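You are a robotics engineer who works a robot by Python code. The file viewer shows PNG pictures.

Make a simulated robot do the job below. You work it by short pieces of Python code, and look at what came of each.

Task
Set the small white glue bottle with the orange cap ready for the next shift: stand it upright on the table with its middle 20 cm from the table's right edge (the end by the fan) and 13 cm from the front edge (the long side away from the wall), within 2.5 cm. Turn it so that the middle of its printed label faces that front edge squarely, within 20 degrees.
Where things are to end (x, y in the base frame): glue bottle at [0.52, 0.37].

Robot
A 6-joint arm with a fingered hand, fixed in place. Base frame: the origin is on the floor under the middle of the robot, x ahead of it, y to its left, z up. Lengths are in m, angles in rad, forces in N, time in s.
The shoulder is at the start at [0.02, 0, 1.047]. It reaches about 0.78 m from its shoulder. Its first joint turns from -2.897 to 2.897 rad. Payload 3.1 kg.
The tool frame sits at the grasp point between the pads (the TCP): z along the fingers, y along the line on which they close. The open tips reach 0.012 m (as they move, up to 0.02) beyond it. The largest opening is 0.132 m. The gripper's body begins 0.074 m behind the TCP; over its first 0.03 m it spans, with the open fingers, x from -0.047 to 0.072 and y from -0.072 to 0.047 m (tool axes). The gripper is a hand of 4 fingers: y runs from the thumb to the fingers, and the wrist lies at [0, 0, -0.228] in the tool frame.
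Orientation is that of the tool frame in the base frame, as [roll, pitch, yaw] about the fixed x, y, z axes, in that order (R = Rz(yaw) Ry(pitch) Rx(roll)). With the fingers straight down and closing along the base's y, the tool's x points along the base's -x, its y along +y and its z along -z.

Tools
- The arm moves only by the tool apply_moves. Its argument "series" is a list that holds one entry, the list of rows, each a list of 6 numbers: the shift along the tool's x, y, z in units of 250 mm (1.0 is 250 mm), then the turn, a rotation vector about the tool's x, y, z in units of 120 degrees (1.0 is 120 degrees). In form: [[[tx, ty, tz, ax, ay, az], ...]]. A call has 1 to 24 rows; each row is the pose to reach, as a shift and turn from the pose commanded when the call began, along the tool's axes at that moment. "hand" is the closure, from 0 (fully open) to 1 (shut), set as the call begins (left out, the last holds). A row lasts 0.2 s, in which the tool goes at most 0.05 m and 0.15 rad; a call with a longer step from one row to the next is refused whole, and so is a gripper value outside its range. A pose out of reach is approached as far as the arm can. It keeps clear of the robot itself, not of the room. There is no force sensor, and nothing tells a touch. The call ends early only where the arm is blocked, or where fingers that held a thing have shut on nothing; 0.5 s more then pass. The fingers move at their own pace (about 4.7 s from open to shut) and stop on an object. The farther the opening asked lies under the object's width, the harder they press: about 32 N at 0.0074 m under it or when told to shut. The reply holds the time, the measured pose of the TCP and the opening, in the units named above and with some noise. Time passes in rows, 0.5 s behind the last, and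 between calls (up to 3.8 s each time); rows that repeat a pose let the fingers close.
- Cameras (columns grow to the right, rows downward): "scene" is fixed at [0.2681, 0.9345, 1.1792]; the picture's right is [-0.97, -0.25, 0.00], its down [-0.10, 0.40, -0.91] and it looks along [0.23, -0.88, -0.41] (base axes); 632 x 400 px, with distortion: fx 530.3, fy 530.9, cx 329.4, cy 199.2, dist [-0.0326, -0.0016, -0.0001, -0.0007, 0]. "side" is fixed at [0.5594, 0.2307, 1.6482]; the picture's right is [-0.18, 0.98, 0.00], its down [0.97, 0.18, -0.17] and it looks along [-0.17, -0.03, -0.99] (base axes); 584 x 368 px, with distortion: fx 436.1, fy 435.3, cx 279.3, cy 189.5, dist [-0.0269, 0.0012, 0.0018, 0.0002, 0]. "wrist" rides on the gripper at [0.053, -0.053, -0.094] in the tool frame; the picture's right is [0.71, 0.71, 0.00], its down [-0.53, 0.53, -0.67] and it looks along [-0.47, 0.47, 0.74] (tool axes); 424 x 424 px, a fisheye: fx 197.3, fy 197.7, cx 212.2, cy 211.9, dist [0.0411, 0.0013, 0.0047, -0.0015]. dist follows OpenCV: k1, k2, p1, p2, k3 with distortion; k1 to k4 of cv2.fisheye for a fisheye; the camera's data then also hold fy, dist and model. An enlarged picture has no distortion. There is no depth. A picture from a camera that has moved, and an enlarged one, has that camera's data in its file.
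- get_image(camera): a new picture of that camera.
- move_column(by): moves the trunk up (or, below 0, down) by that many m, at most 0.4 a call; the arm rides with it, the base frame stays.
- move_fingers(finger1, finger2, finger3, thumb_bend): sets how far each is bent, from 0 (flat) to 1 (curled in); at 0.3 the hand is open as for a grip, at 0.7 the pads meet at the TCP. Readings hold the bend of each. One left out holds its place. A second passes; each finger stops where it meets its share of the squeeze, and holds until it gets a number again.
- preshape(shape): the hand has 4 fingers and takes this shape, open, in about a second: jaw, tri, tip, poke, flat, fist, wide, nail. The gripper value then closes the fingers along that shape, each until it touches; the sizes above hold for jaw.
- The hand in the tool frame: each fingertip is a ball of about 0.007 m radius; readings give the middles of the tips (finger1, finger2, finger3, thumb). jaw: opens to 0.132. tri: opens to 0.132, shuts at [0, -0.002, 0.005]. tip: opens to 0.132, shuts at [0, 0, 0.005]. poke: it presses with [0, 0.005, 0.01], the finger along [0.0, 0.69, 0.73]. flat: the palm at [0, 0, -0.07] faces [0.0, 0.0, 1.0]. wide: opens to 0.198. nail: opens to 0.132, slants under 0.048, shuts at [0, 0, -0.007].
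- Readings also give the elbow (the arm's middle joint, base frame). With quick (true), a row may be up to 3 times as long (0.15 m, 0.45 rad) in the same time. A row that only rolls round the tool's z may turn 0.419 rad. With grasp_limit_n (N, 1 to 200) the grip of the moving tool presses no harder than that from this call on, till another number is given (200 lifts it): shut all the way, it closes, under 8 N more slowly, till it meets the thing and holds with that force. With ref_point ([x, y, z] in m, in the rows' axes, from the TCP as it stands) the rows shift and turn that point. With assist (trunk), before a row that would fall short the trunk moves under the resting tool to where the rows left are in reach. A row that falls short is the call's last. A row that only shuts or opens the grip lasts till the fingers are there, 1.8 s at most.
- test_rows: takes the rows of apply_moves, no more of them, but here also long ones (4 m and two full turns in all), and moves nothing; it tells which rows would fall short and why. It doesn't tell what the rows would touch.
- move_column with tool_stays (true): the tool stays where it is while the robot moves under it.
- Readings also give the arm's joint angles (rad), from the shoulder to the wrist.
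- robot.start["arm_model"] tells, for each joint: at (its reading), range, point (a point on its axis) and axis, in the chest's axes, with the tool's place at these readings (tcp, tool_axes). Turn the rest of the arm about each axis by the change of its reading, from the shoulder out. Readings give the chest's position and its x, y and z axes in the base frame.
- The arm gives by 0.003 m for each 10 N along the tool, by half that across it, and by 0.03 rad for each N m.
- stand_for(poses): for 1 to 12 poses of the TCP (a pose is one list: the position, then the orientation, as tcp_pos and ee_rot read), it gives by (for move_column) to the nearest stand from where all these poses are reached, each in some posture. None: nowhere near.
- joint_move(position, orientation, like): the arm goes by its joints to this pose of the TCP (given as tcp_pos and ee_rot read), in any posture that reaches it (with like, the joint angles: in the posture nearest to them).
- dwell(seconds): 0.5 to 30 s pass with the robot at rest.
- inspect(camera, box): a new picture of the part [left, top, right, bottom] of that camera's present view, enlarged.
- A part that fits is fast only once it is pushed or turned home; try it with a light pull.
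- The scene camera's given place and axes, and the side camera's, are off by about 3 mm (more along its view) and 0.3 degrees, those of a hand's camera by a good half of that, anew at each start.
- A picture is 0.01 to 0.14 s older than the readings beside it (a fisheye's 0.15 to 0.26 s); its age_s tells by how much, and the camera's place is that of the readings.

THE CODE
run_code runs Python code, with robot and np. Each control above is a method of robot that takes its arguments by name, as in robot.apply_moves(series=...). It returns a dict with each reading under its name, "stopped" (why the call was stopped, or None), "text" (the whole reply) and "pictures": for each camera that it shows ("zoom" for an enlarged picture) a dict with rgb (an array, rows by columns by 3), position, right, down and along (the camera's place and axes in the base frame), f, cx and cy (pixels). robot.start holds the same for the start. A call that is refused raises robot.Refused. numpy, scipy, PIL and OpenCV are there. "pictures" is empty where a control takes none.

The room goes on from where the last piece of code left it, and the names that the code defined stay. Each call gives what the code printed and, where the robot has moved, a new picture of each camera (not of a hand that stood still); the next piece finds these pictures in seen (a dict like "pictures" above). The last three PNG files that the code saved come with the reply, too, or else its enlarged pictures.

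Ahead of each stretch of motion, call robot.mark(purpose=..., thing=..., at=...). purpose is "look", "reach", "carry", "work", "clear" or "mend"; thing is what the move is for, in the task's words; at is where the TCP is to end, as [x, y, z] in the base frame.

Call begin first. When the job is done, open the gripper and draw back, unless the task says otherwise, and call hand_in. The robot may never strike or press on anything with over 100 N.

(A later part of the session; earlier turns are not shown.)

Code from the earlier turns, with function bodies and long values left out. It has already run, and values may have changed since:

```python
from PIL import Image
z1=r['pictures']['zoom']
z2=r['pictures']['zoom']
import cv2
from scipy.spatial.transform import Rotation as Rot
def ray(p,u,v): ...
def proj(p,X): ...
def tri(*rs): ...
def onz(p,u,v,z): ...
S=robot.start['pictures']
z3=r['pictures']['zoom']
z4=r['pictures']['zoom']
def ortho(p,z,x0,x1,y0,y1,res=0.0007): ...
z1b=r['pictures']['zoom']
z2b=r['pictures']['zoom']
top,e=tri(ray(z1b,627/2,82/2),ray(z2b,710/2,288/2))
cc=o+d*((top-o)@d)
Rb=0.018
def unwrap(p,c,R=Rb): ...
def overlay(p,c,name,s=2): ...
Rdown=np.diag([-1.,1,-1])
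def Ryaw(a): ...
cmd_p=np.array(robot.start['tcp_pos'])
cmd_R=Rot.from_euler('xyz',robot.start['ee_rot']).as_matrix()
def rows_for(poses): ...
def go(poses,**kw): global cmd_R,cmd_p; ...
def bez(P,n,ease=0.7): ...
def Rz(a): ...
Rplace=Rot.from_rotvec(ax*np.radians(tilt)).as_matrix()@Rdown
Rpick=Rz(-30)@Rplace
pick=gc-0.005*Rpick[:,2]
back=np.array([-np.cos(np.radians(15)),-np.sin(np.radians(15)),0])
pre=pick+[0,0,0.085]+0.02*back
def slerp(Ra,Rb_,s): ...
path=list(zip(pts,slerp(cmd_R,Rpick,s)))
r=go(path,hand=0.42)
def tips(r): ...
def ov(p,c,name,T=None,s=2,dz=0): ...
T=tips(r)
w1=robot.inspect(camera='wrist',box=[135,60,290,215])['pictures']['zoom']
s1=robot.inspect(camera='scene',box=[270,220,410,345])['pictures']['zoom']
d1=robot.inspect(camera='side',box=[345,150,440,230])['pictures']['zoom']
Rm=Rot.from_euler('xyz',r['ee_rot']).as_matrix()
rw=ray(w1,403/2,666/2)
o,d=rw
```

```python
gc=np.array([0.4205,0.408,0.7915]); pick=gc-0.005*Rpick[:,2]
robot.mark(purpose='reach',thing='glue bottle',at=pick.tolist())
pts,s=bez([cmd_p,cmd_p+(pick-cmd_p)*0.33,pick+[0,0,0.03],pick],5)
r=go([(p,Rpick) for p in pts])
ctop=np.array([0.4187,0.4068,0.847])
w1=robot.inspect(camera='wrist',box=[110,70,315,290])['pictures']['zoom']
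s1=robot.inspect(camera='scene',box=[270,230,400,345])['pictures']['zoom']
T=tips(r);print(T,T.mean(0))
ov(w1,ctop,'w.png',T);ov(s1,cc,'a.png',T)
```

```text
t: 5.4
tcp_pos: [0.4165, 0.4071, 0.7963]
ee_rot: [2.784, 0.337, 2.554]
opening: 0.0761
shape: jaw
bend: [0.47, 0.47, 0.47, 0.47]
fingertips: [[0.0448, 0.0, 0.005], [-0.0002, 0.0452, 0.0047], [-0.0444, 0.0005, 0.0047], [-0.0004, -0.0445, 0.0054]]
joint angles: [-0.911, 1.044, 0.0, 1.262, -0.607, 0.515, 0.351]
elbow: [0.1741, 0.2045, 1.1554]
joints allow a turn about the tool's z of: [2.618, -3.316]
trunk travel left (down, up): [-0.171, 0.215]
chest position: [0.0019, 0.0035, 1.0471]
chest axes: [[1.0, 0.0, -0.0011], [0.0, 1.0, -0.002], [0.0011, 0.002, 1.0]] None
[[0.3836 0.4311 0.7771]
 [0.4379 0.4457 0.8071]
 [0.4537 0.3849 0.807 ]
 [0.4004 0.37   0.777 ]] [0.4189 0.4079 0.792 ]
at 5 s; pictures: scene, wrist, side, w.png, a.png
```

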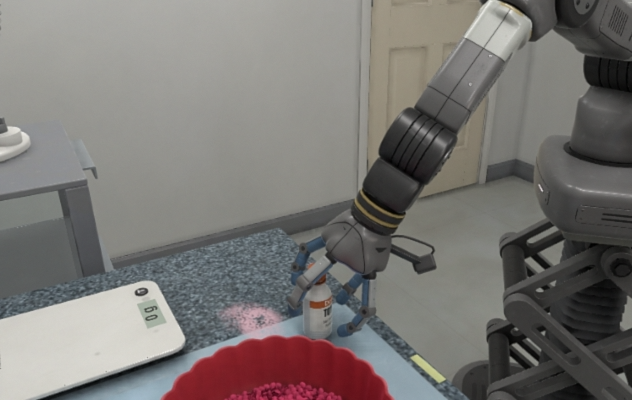

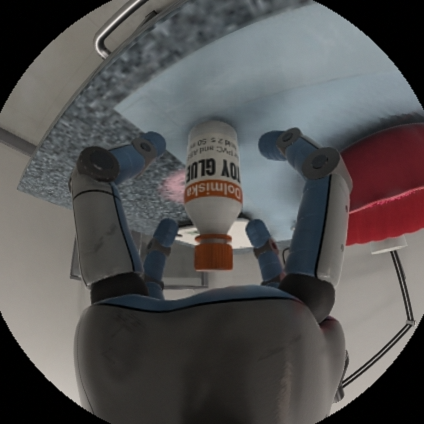

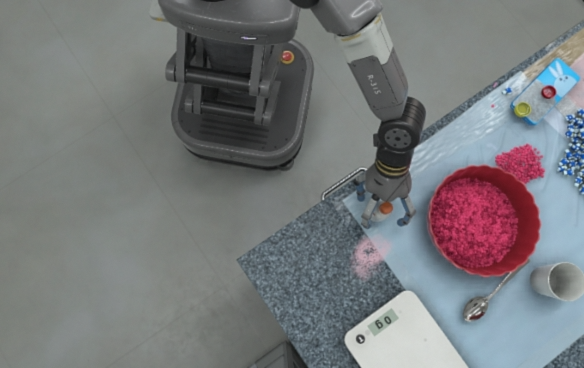

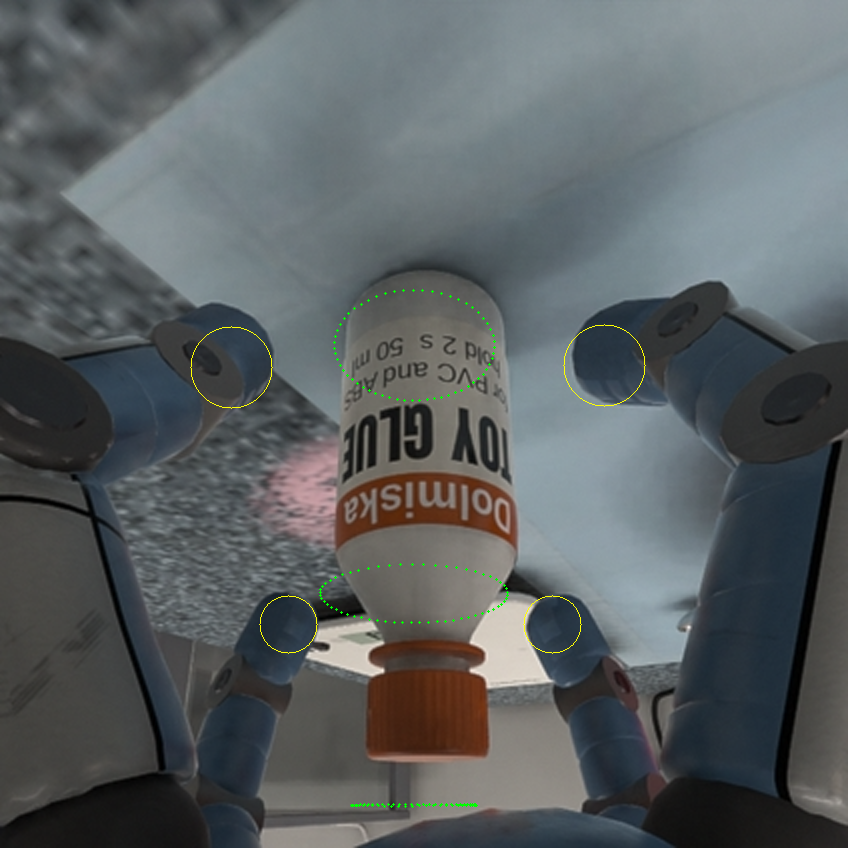

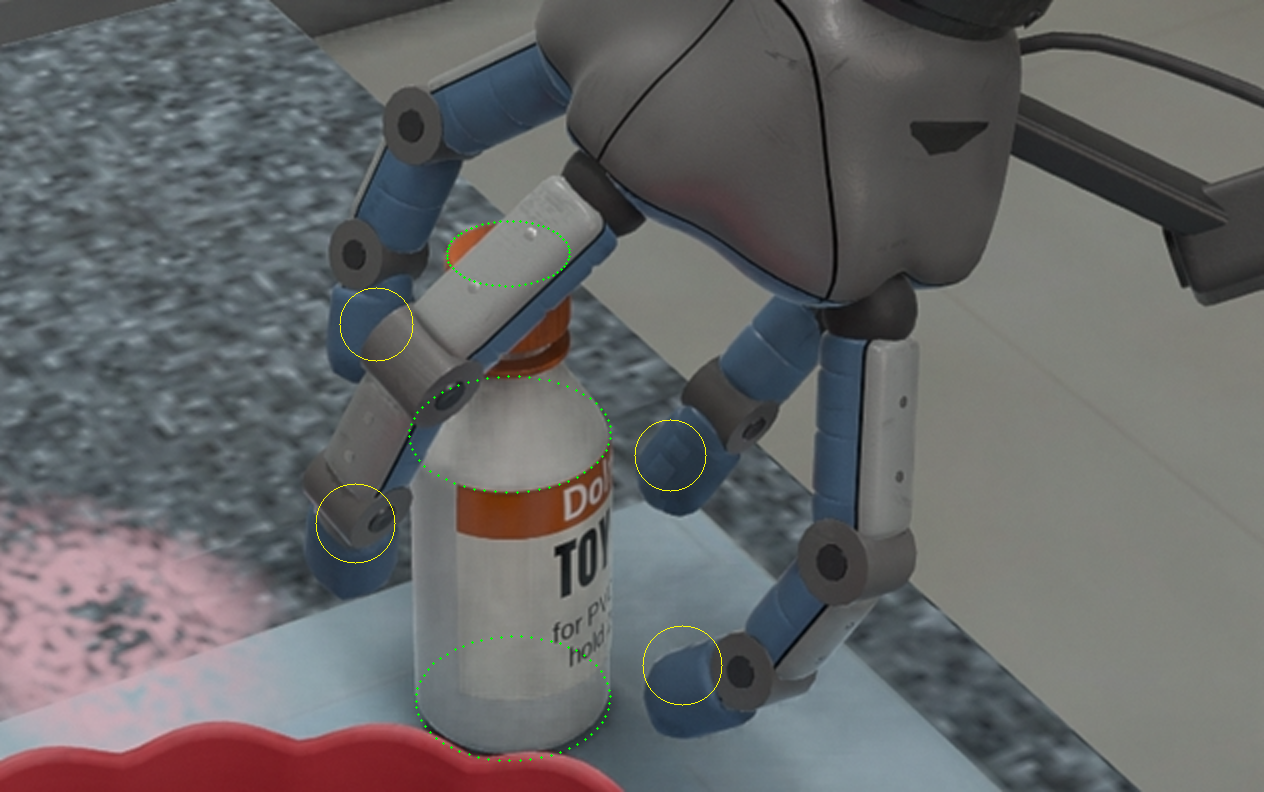

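```python
w_before=w1
gc=gc+0.0025*(-back)+0.001*np.array([-0.26,0.965,0]); pick=gc-0.005*Rpick[:,2]
robot.mark(purpose='reach',thing='glue bottle',at=pick.tolist())
r=go([(pick,Rpick)]*6,hand=1.0,grasp_limit_n=10)
w1=robot.inspect(camera='wrist',box=[110,70,315,290])['pictures']['zoom']
s1=robot.inspect(camera='scene',box=[270,230,400,345])['pictures']['zoom']
T=tips(r);print(T,T.mean(0))
ov(w1,ctop,'w.png',T);ov(s1,cc,'a.png',T)
```

```text
t: 7.0
tcp_pos: [0.4189, 0.4078, 0.7965]
ee_rot: [2.785, 0.334, 2.557]
opening: 0.0357
shape: jaw
bend: [0.58, 0.58, 0.6, 0.6]
fingertips: [[0.0257, -0.0004, 0.0057], [0.0, 0.0268, 0.0054], [-0.0233, -0.0005, 0.0047], [-0.0006, -0.0231, 0.0045]]
joint angles: [-0.909, 1.049, 0.0, 1.25, -0.599, 0.52, 0.339]
elbow: [0.1724, 0.2002, 1.1536]
joints allow a turn about the tool's z of: [2.618, -3.316]
trunk travel left (down, up): [-0.171, 0.215]
chest position: [0.0019, 0.0033, 1.0471]
chest axes: [[1.0, 0.0, -0.001], [0.0, 1.0, -0.0018], [0.001, 0.0018, 1.0]] None
[[0.401  0.4216 0.7829]
 [0.4326 0.4311 0.8006]
 [0.4392 0.3958 0.7998]
 [0.4117 0.3885 0.7851]] [0.4211 0.4092 0.7921]
at 7 s; pictures: scene, wrist, side, w.png, a.png
```

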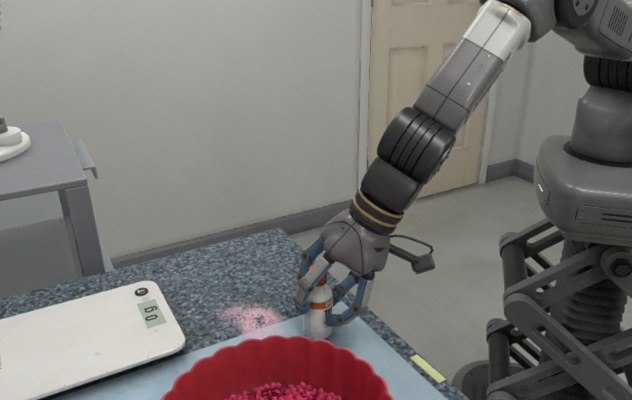

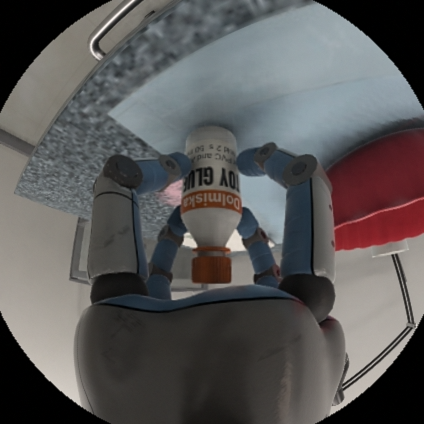

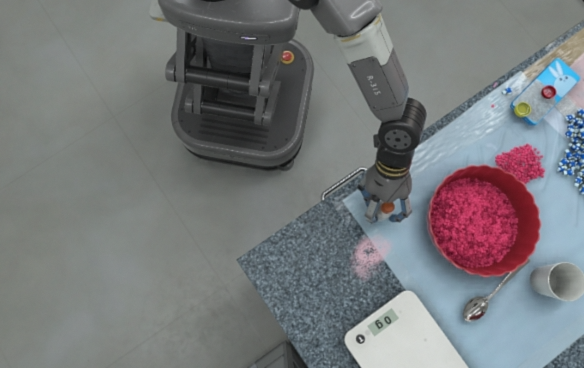

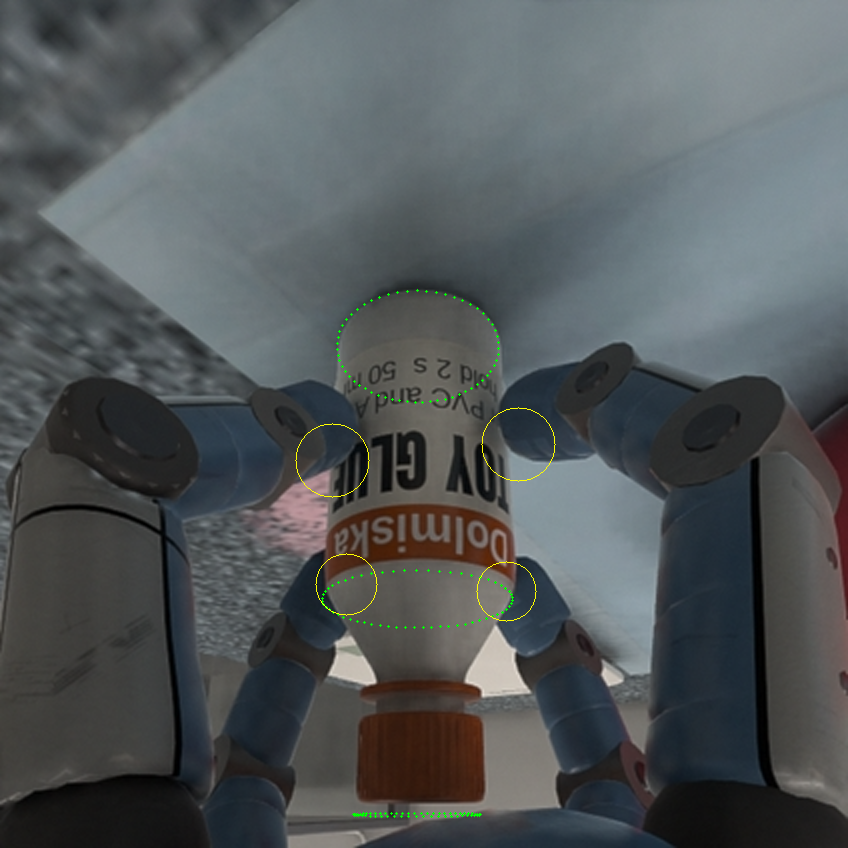

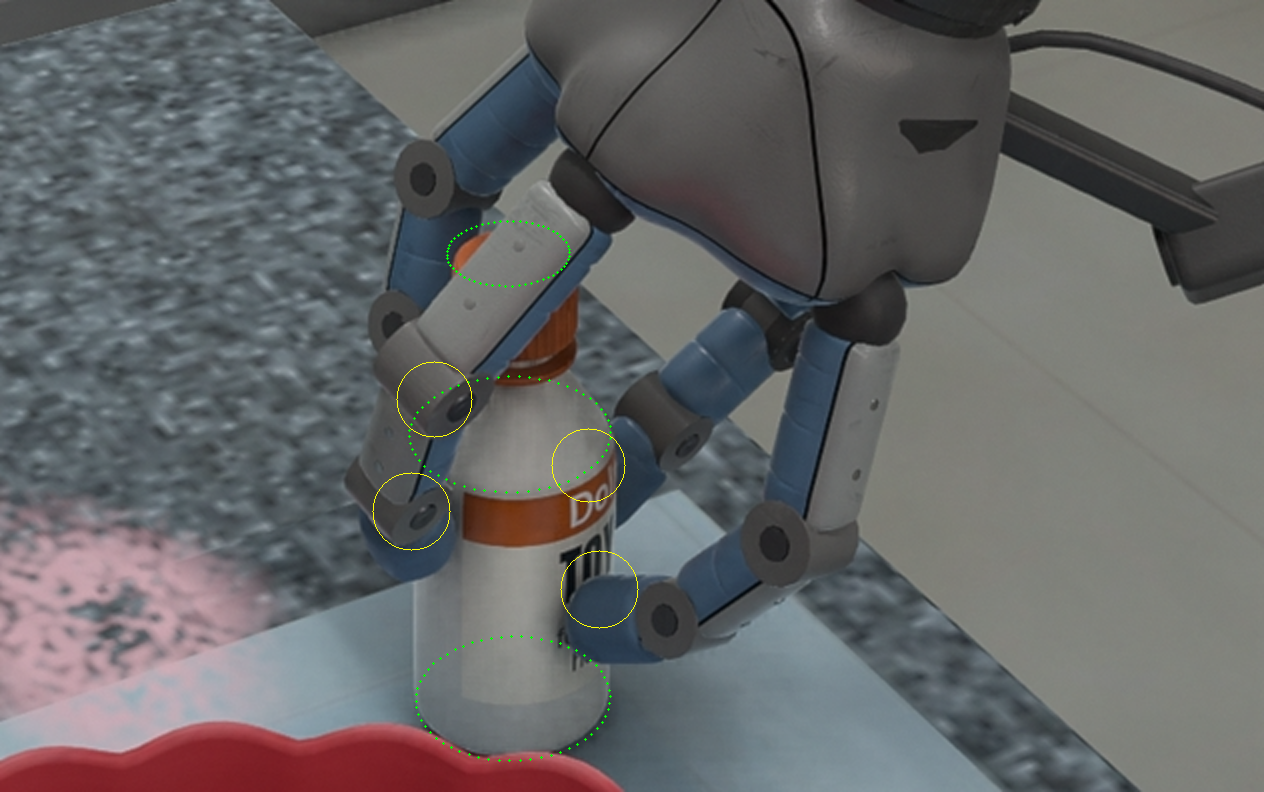

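```python
n1=robot.inspect(camera='scene',box=[270,250,370,350])['pictures']['zoom']
n2=robot.inspect(camera='side',box=[345,175,415,245])['pictures']['zoom']
n3=robot.inspect(camera='scene',box=[180,200,460,400])['pictures']['zoom']
n4=robot.inspect(camera='side',box=[220,140,520,368])['pictures']['zoom']
w2=robot.inspect(camera='wrist',box=[110,70,315,290])['pictures']['zoom']
Image.fromarray(np.vstack([np.hstack([z1['rgb'],n1['rgb']]),np.hstack([z3['rgb'],n3['rgb']])])).save('a.png')
Image.fromarray(np.vstack([np.hstack([z2['rgb'],n2['rgb']]),np.hstack([z4['rgb'],n4['rgb']])])).save('b.png')
Image.fromarray(np.hstack([w_before['rgb'],w1['rgb'],w2['rgb']])).save('w.png')
print(w_before['position'],w1['position'],w2['position'],w_before['along'],w2['along'])
```

```text
[0.3096 0.3792 0.8457] [0.311  0.3789 0.8442] [0.311  0.3789 0.8442] [ 0.9062  0.2435 -0.3459] [ 0.9063  0.2432 -0.3457]
at 7 s; pictures: a.png, b.png, w.png
```

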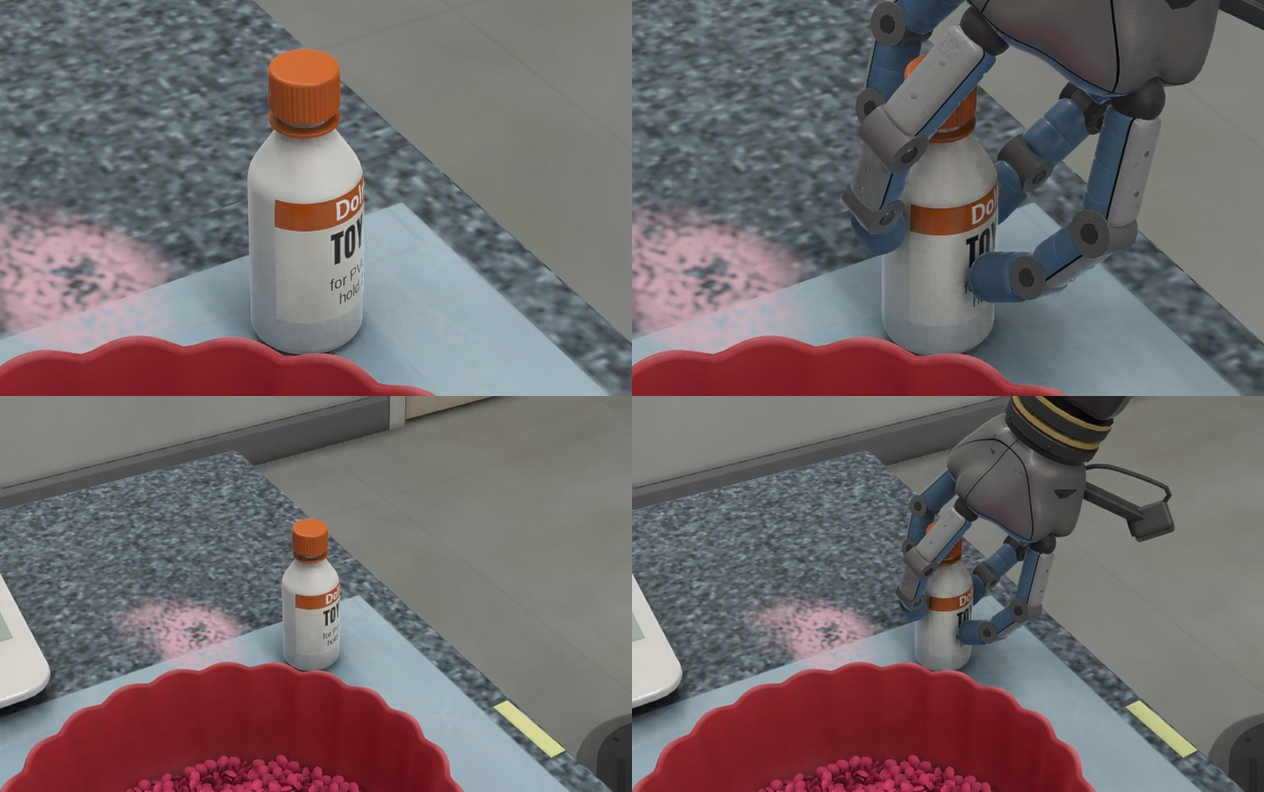

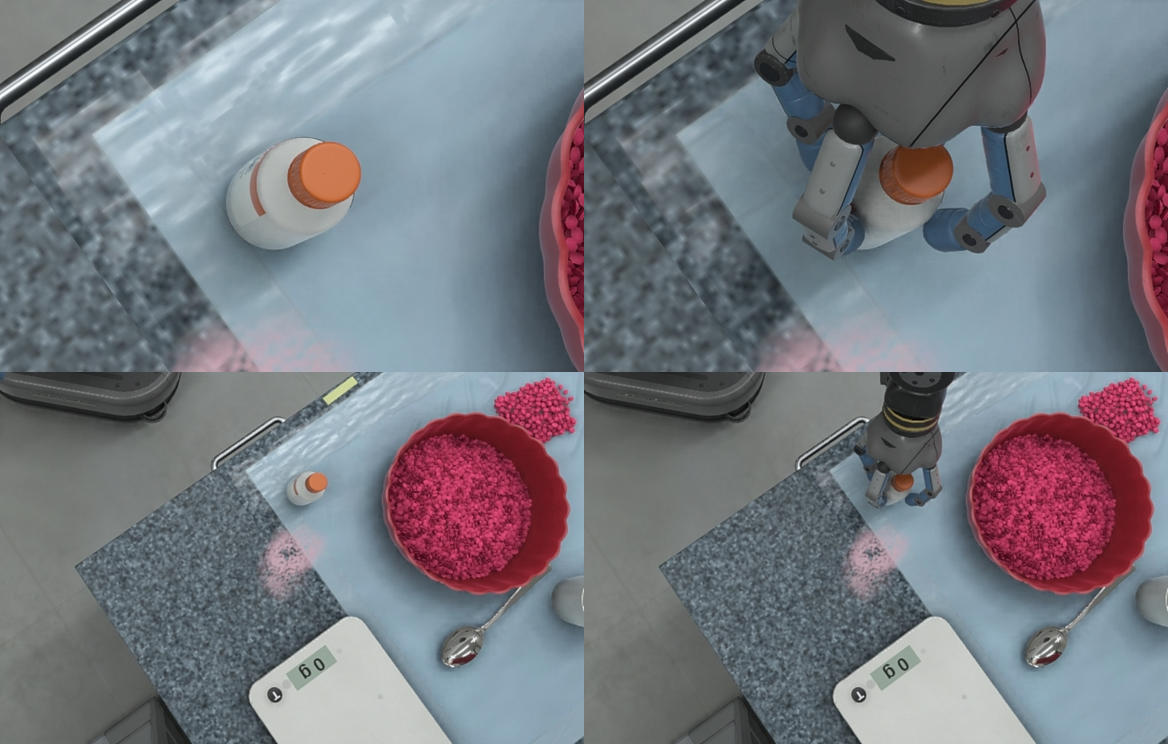

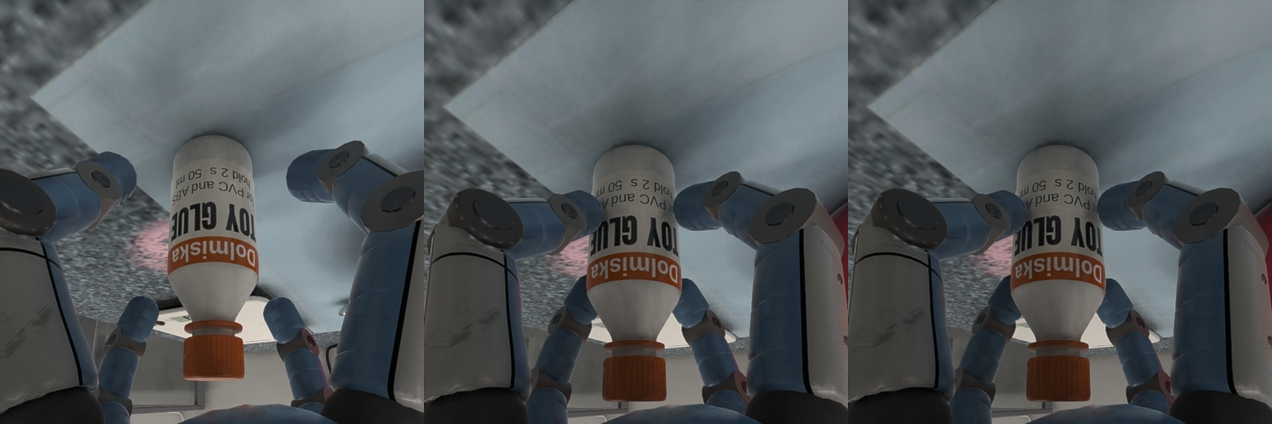

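```python
pc=np.array([0.5215,0.3735,gc[2]]); place=pc-0.005*Rplace[:,2]
robot.mark(purpose='carry',thing='glue bottle',at=place.tolist())
hov=place+[0,0,0.012]
pts,s=bez([cmd_p,cmd_p+[0,0,0.04],hov+[0,0,0.03],hov],10)
r=go(list(zip(pts,slerp(Rpick,Rplace,(s-0.08)/0.88))))
w3=robot.inspect(camera='wrist',box=[110,70,315,290])['pictures']['zoom']
s3=robot.inspect(camera='scene',box=[185,220,315,335])['pictures']['zoom']
d3=robot.inspect(camera='side',box=[320,215,390,280])['pictures']['zoom']
Image.fromarray(np.hstack([w2['rgb'],w3['rgb']])).save('w.png')
ov(s3,np.array([0.5205,0.3745,0.855]),'a.png');ov(d3,np.array([0.518,0.3735,0.855]),'b.png')
```

```text
t: 9.4
tcp_pos: [0.5181, 0.3718, 0.8087]
ee_rot: [2.785, 0.342, 3.079]
opening: 0.0334
shape: jaw
bend: [0.6, 0.6, 0.62, 0.6]
fingertips: [[0.0242, 0.0004, 0.0053], [-0.0003, 0.024, 0.0049], [-0.0208, 0.0001, 0.0053], [0.0004, -0.022, 0.0048]]
joint angles: [-0.613, 1.164, 0.0, 0.958, 0.15, 0.538, -1.068]
elbow: [0.2348, 0.1516, 1.1252]
joints allow a turn about the tool's z of: [4.014, -1.92]
trunk travel left (down, up): [-0.171, 0.215]
chest position: [0.0011, 0.0019, 1.0468]
chest axes: [[1.0, 0.0, -0.0015], [0.0, 1.0, -0.0017], [0.0015, 0.0017, 1.0]] None
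at 9 s; pictures: scene, wrist, side, w.png, a.png, b.png
```

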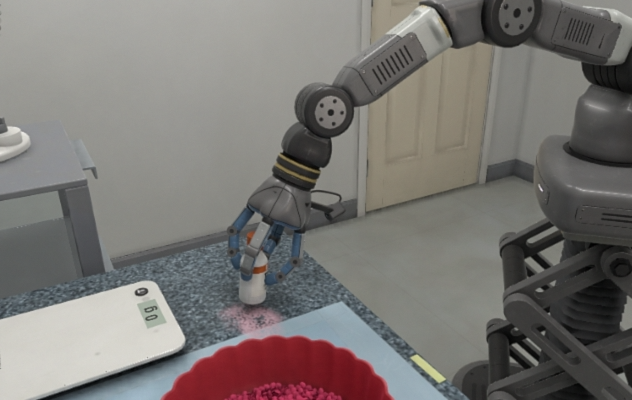

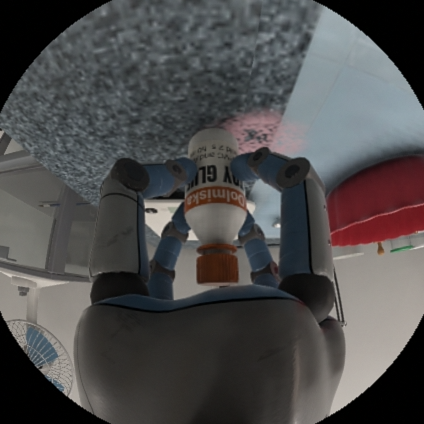

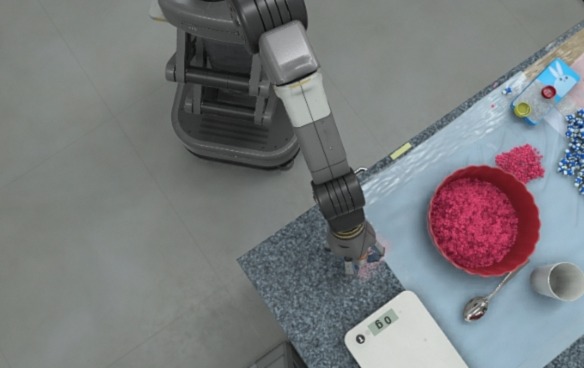

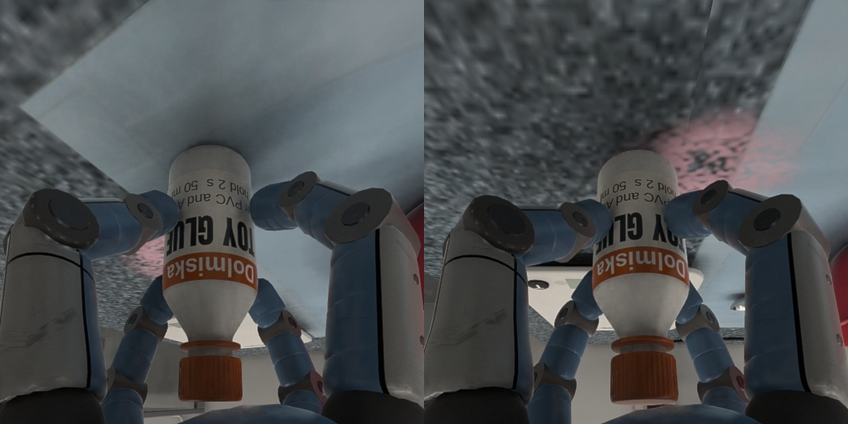

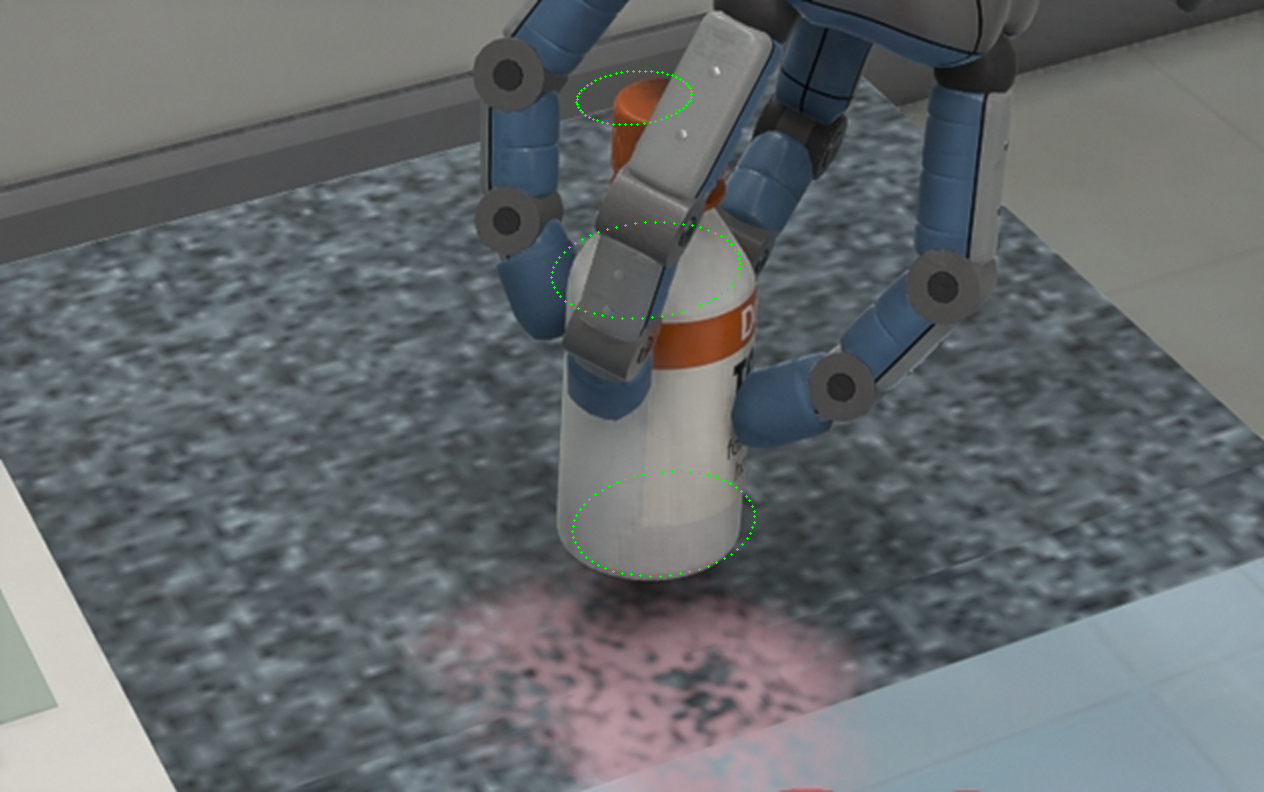

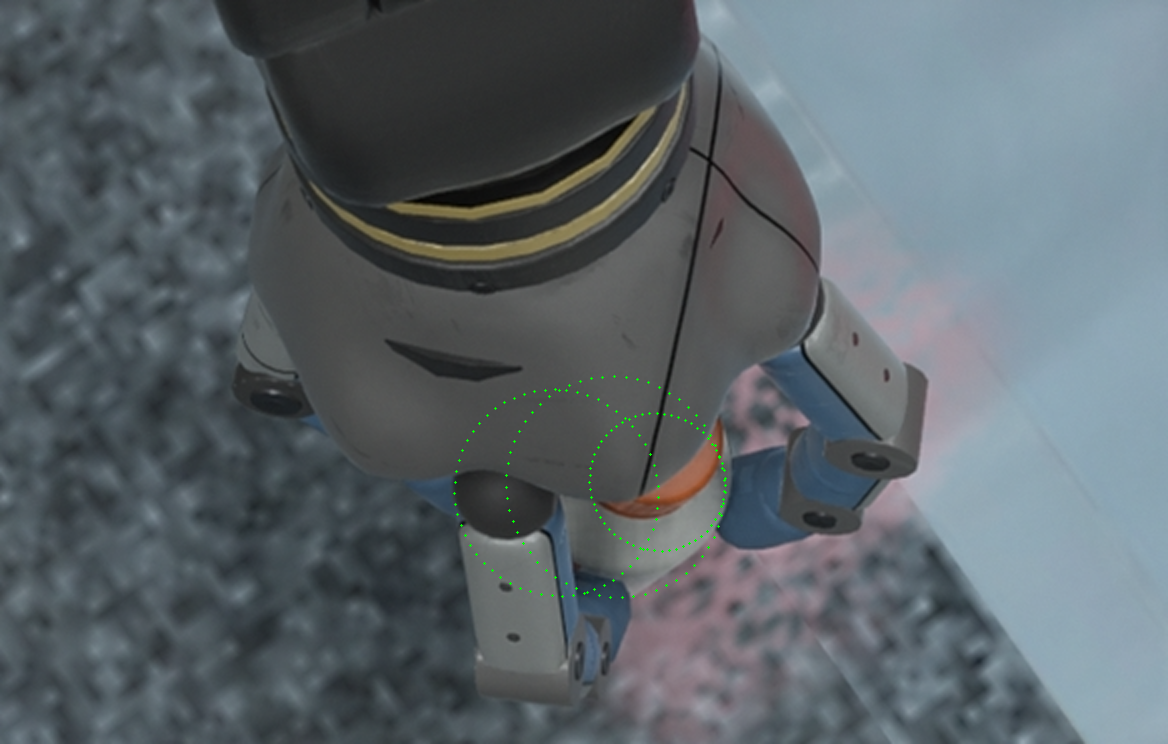

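```python
def plane(p,a,b):
    o,d1=ray(p,*a);_,d2=ray(p,*b);n=np.cross(d1,d2);return o,n/np.linalg.norm(n)
os_,ns=plane(s3,(649.5/2,525/2),(672/2,106/2))
ow,nw=plane(w3,(637-424,176),(645-424,398))
axis=np.cross(ns,nw);axis*=np.sign(axis[2])/np.linalg.norm(axis)
print('axis',axis,np.degrees(np.arccos(axis[2])))
tp=tri(ray(s3,672/2,106/2),ray(d3,655/2,437/2));print('top',tp)
bt=tri(ray(s3,649.5/2,525/2),ray(w3,637-424,176));print('bottom',bt)
def ov2(p,ctop,axis,name,s=2):
    im=cv2.resize(p['rgb'],None,fx=s,fy=s,interpolation=cv2.INTER_CUBIC)
    th=np.linspace(0,2*np.pi,60)[:,None];a=np.cross(axis,[0,1,0]);a/=np.linalg.norm(a);b=np.cross(axis,a)
    for h,R in [(0.094,Rb),(0.0375,Rb),(0.0475,Rb),(0,0.0107)]:
        uv=(proj(p,ctop-h*axis+R*(np.cos(th)*a+np.sin(th)*b))+0.5)*s-0.5
        for q in uv: cv2.circle(im,(int(q[0]),int(q[1])),1,(0,255,0),-1)
    Image.fromarray(im).save(name)
o,d=ray(s3,672/2,106/2);c1=o+d*((tp[0]-o)@d)
o,d=ray(w3,645-424,398);c2=o+d*((tp[0]-o)@d);print(c1,c2)
ov2(s3,c1,axis,'a.png');ov2(w3,c2,axis,'w.png')
```

```text
axis [-0.0924 -0.0492  0.9945] 6.00976050727719
top (array([0.5122, 0.3729, 0.8535]), [np.float64(0.0012660110096235104), np.float64(0.001266011009623696)])
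bottom (array([0.5223, 0.3765, 0.759 ]), [np.float64(0.00047104913395618606), np.float64(0.0004710491339562158)])
[0.5134 0.3734 0.8535] [0.5132 0.372  0.8568]
at 9 s; pictures: a.png, w.png
```

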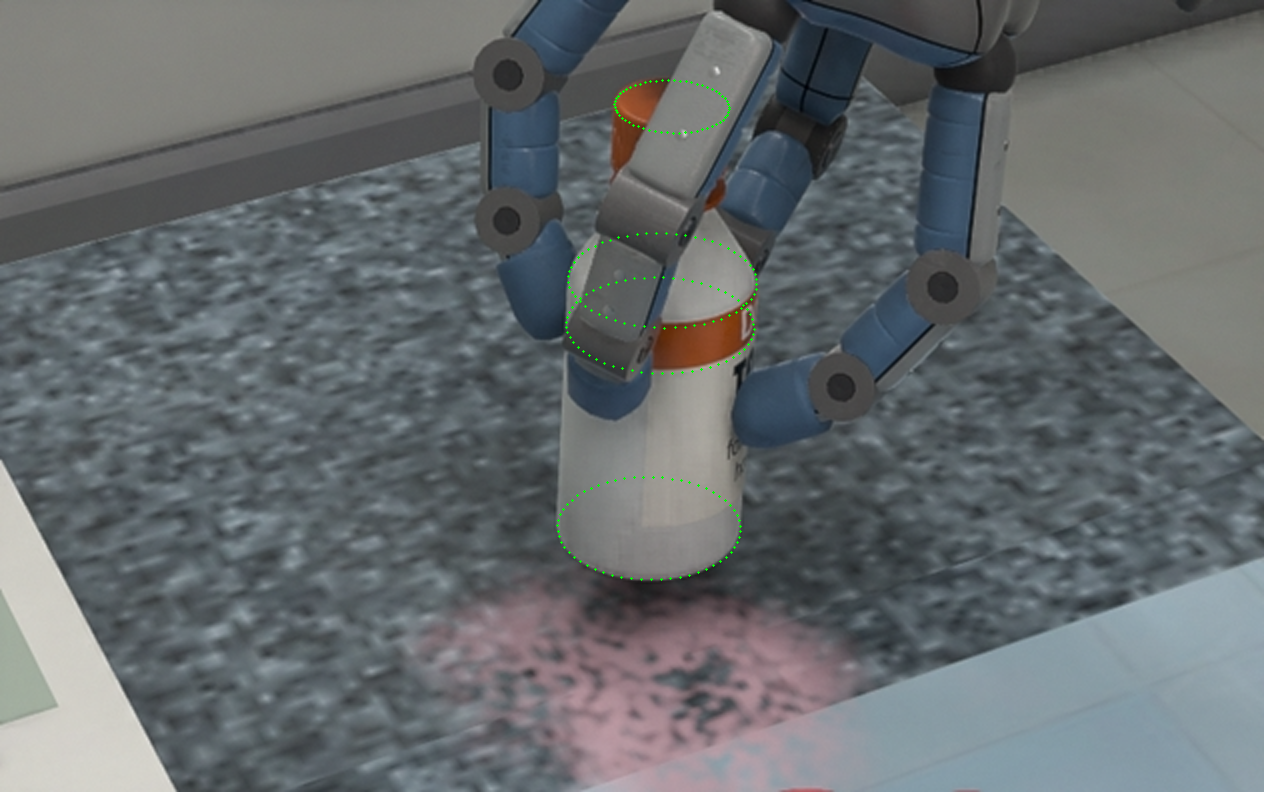

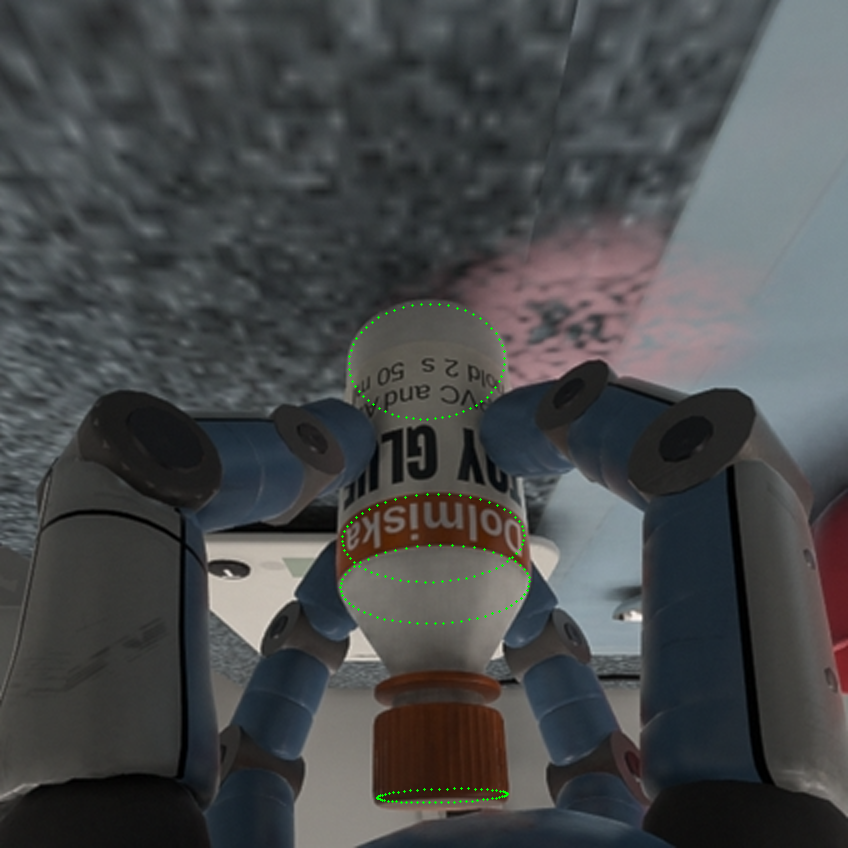

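```python
rv=np.cross(axis,[0,0,1]);rv=rv/np.linalg.norm(rv)*np.radians(5.5)
Rc=Rot.from_rotvec(rv).as_matrix()
off=np.array([0.0017,0.0008,0])  # command frame minus measured
b_now=bt[0]+off; b_end=np.array([0.518,0.371,bt[0][2]-0.012])+off
p_end=b_end+Rc@(cmd_p-b_now);R_end=Rc@cmd_R
print(cmd_p,p_end)
poses=[]
for kr,kz in [(0.5,0.3),(0.9,0.6),(1,0.85),(1,1)]:
    Rk=Rot.from_rotvec(rv*kr).as_matrix();b=b_now+(b_end-b_now)*[kr,kr,kz]
    poses.append((b+Rk@(cmd_p-b_now),Rk@cmd_R))
t=robot.test_rows(series=[rows_for(poses)])['text'];print(t)
if t.startswith('every row'):
    robot.mark(purpose='carry',thing='glue bottle',at=p_end.tolist())
    r=go(poses)
    w4=robot.inspect(camera='wrist',box=[110,70,315,290])['pictures']['zoom']
    s4=robot.inspect(camera='scene',box=[185,220,315,335])['pictures']['zoom']
    Image.fromarray(np.hstack([w3['rgb'],w4['rgb']])).save('w.png')
    ov2(s4,np.array([0.518,0.3725,0.8428]),np.array([0,0,1.]),'a.png')
```

```text
[0.5198 0.3718 0.8079] [0.5197 0.3686 0.7963]
every row is in reach
fingertips at the last pose, as now bent (base frame): [[0.496, 0.37, 0.786], [0.518, 0.392, 0.799], [0.539, 0.368, 0.798], [0.519, 0.348, 0.786]]
t: 10.6
tcp_pos: [0.5175, 0.3672, 0.7968]
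ee_rot: [2.836, 0.255, 3.094]
opening: 0.033
shape: jaw
bend: [0.6, 0.6, 0.62, 0.6]
fingertips: [[0.0242, 0.0004, 0.0053], [-0.0003, 0.024, 0.0049], [-0.0208, 0.0001, 0.0053], [0.0004, -0.022, 0.0048]]
joint angles: [-0.6, 1.274, 0.0, 0.742, 0.141, 0.745, -1.047]
elbow: [0.2464, 0.1541, 1.0923]
joints allow a turn about the tool's z of: [4.014, -1.92]
trunk travel left (down, up): [-0.171, 0.215]
chest position: [0.0011, 0.0019, 1.0468]
chest axes: [[1.0, 0.0, -0.0014], [0.0, 1.0, -0.0017], [0.0014, 0.0017, 1.0]] None
at 11 s; pictures: scene, wrist, side, w.png, a.png
```

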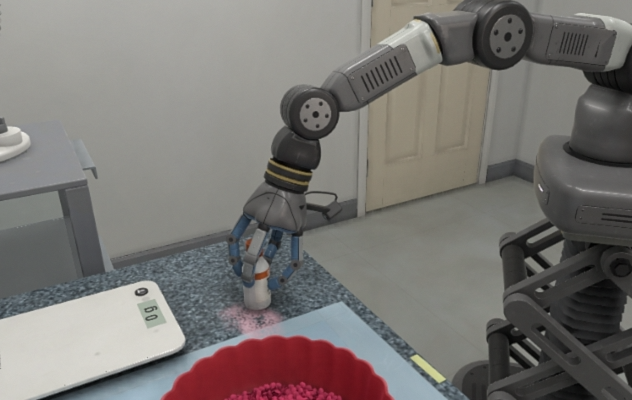

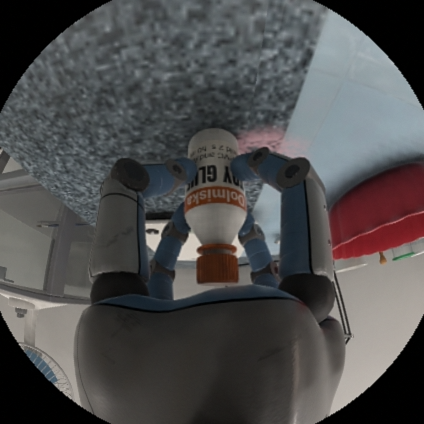

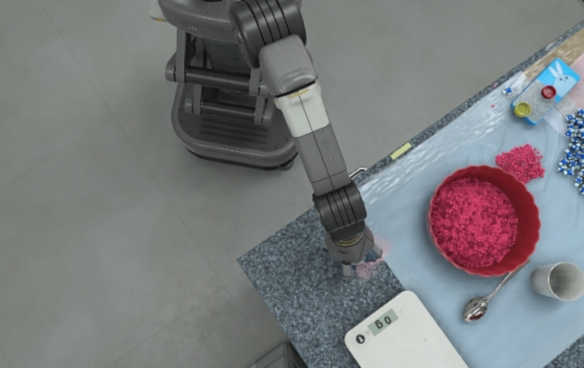

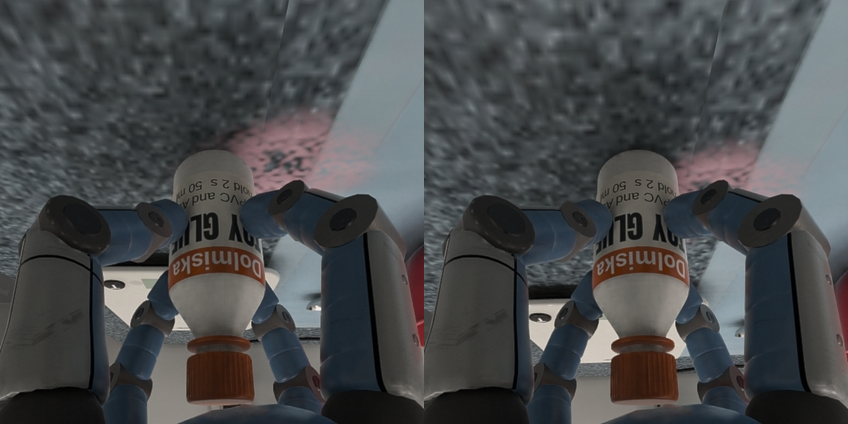

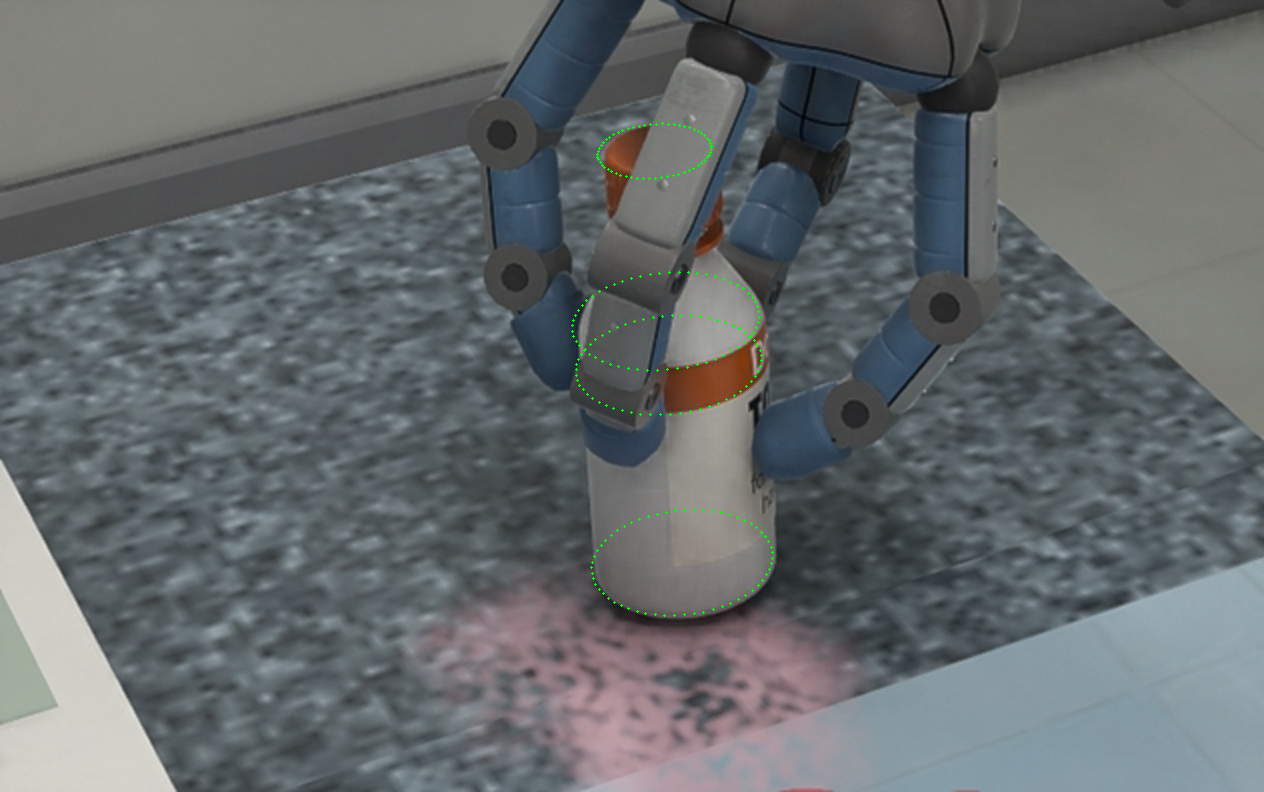

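```python
bk=np.array([-np.sqrt(.5),-np.sqrt(.5),0])
end=cmd_p+[0,0,0.135]+0.10*bk
pts,s=bez([cmd_p,cmd_p+[0,0,0.06]+0.008*bk,cmd_p+[0,0,0.11]+0.03*bk,end],8)
poses=[(p,cmd_R) for p in pts]
t=robot.test_rows(series=[rows_for(poses)])['text'];print(t)
robot.mark(purpose='clear',thing='glue bottle',at=end.tolist())
r=go([(cmd_p,cmd_R)],hand=0.38)
if r['opening']>0.07 and t.startswith('every row'):
    r=go(poses,hand=0.0)
    s5=robot.inspect(camera='scene',box=[215,228,295,318])['pictures']['zoom']
    d5=robot.inspect(camera='side',box=[333,233,380,275])['pictures']['zoom']
    w5=robot.inspect(camera='wrist',box=[150,100,275,230])['pictures']['zoom']
```

```text
every row is in reach
fingertips at the last pose, as now bent (base frame): [[0.425, 0.3, 0.921], [0.447, 0.322, 0.934], [0.468, 0.298, 0.933], [0.449, 0.278, 0.921]]
t: 11.8
tcp_pos: [0.5177, 0.3671, 0.7972]
ee_rot: [2.836, 0.255, 3.092]
opening: 0.081
shape: jaw
bend: [0.46, 0.45, 0.46, 0.46]
fingertips: [[0.047, 0.0006, 0.0052], [0.0, 0.0467, 0.006], [-0.047, -0.0001, 0.0044], [0.0002, -0.0465, 0.0064]]
joint angles: [-0.6, 1.272, 0.0, 0.742, 0.141, 0.745, -1.047]
elbow: [0.2438, 0.1517, 1.098]
joints allow a turn about the tool's z of: [4.014, -1.92]
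trunk travel left (down, up): [-0.171, 0.215]
chest position: [0.0011, 0.0018, 1.0468]
chest axes: [[1.0, 0.0, -0.0014], [0.0, 1.0, -0.0016], [0.0014, 0.0016, 1.0]] None
t: 13.8
tcp_pos: [0.4469, 0.2963, 0.9317]
ee_rot: [2.836, 0.256, 3.094]
opening: 0.132
shape: jaw
bend: [0.3, 0.3, 0.3, 0.3]
fingertips: [[0.0732, 0.0001, 0.0047], [-0.0006, 0.0728, 0.0048], [-0.0729, -0.0002, 0.0052], [-0.0005, -0.0725, 0.0054]]
joint angles: [-0.559, 0.606, 0.0, 1.506, 0.183, 0.654, -1.129]
elbow: [0.1757, 0.0979, 1.2545]
joints allow a turn about the tool's z of: [4.014, -1.745]
trunk travel left (down, up): [-0.171, 0.215]
chest position: [0.0007, 0.0014, 1.0468]
chest axes: [[1.0, 0.0, -0.0011], [0.0, 1.0, -0.0013], [0.0011, 0.0013, 1.0]] None
at 14 s; pictures: scene, wrist, side, 048_zoom.png, 049_zoom.png, 050_zoom.png
```

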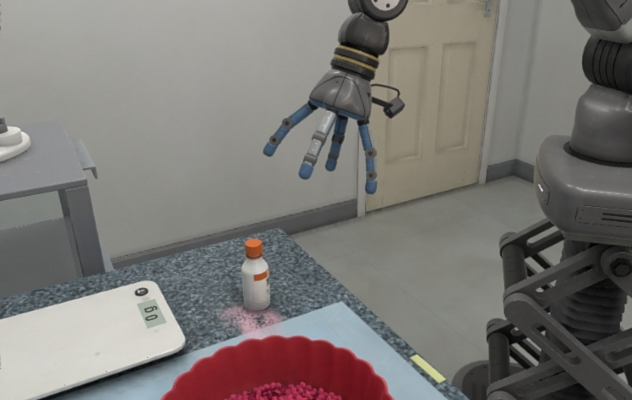

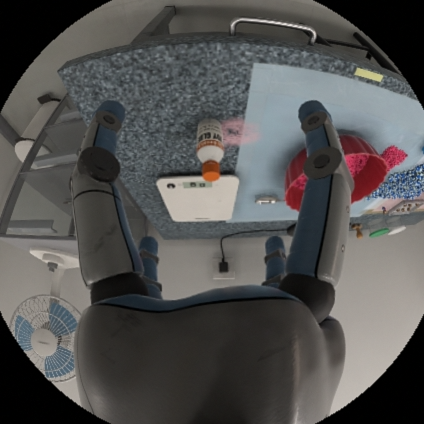

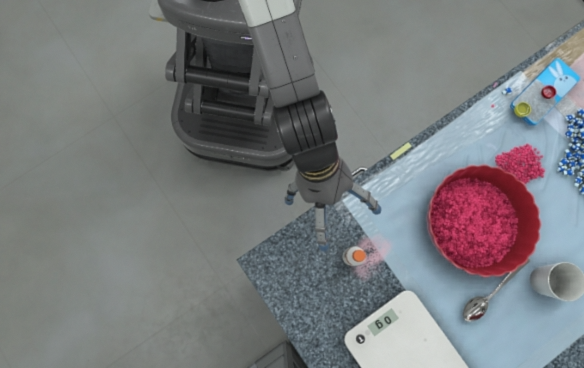

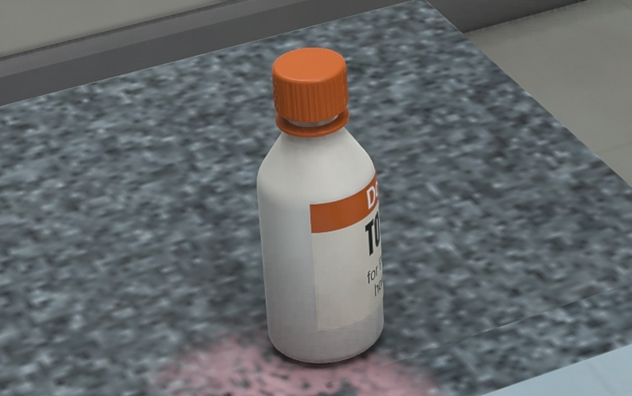

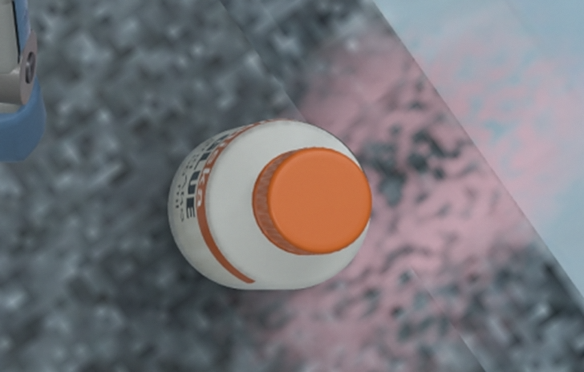

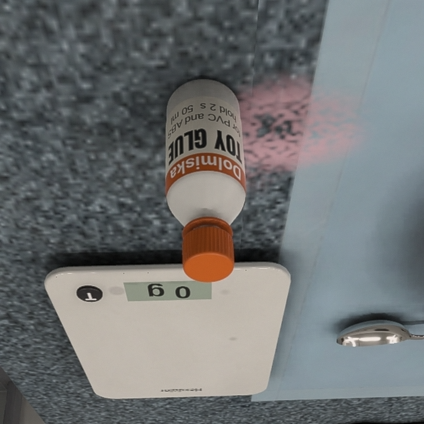

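```python
ft,e=tri(ray(s5,310,64),ray(d5,319,201));print(ft,e)
c0=np.array([0.564,0.145]);a=np.radians(44)
print('from right edge',(ft[:2]-c0)@[-np.sin(a),np.cos(a)],'from front edge',(ft[:2]-c0)@[np.cos(a),np.sin(a)])
o,d=ray(s5,310,64);c1=o+d*((ft-o)@d)
Image.fromarray(np.vstack([unwrap(s5,c1),unwrap(d5,onz(d5,319,201,ft[2]))])).save('u.png')
```

```text
[0.5163 0.3724 0.8422] [np.float64(0.0010075750581904777), np.float64(0.0010075750581903635)]
from right edge 0.19671330435365672 from front edge 0.12364018807087448
at 14 s; pictures: u.png
```

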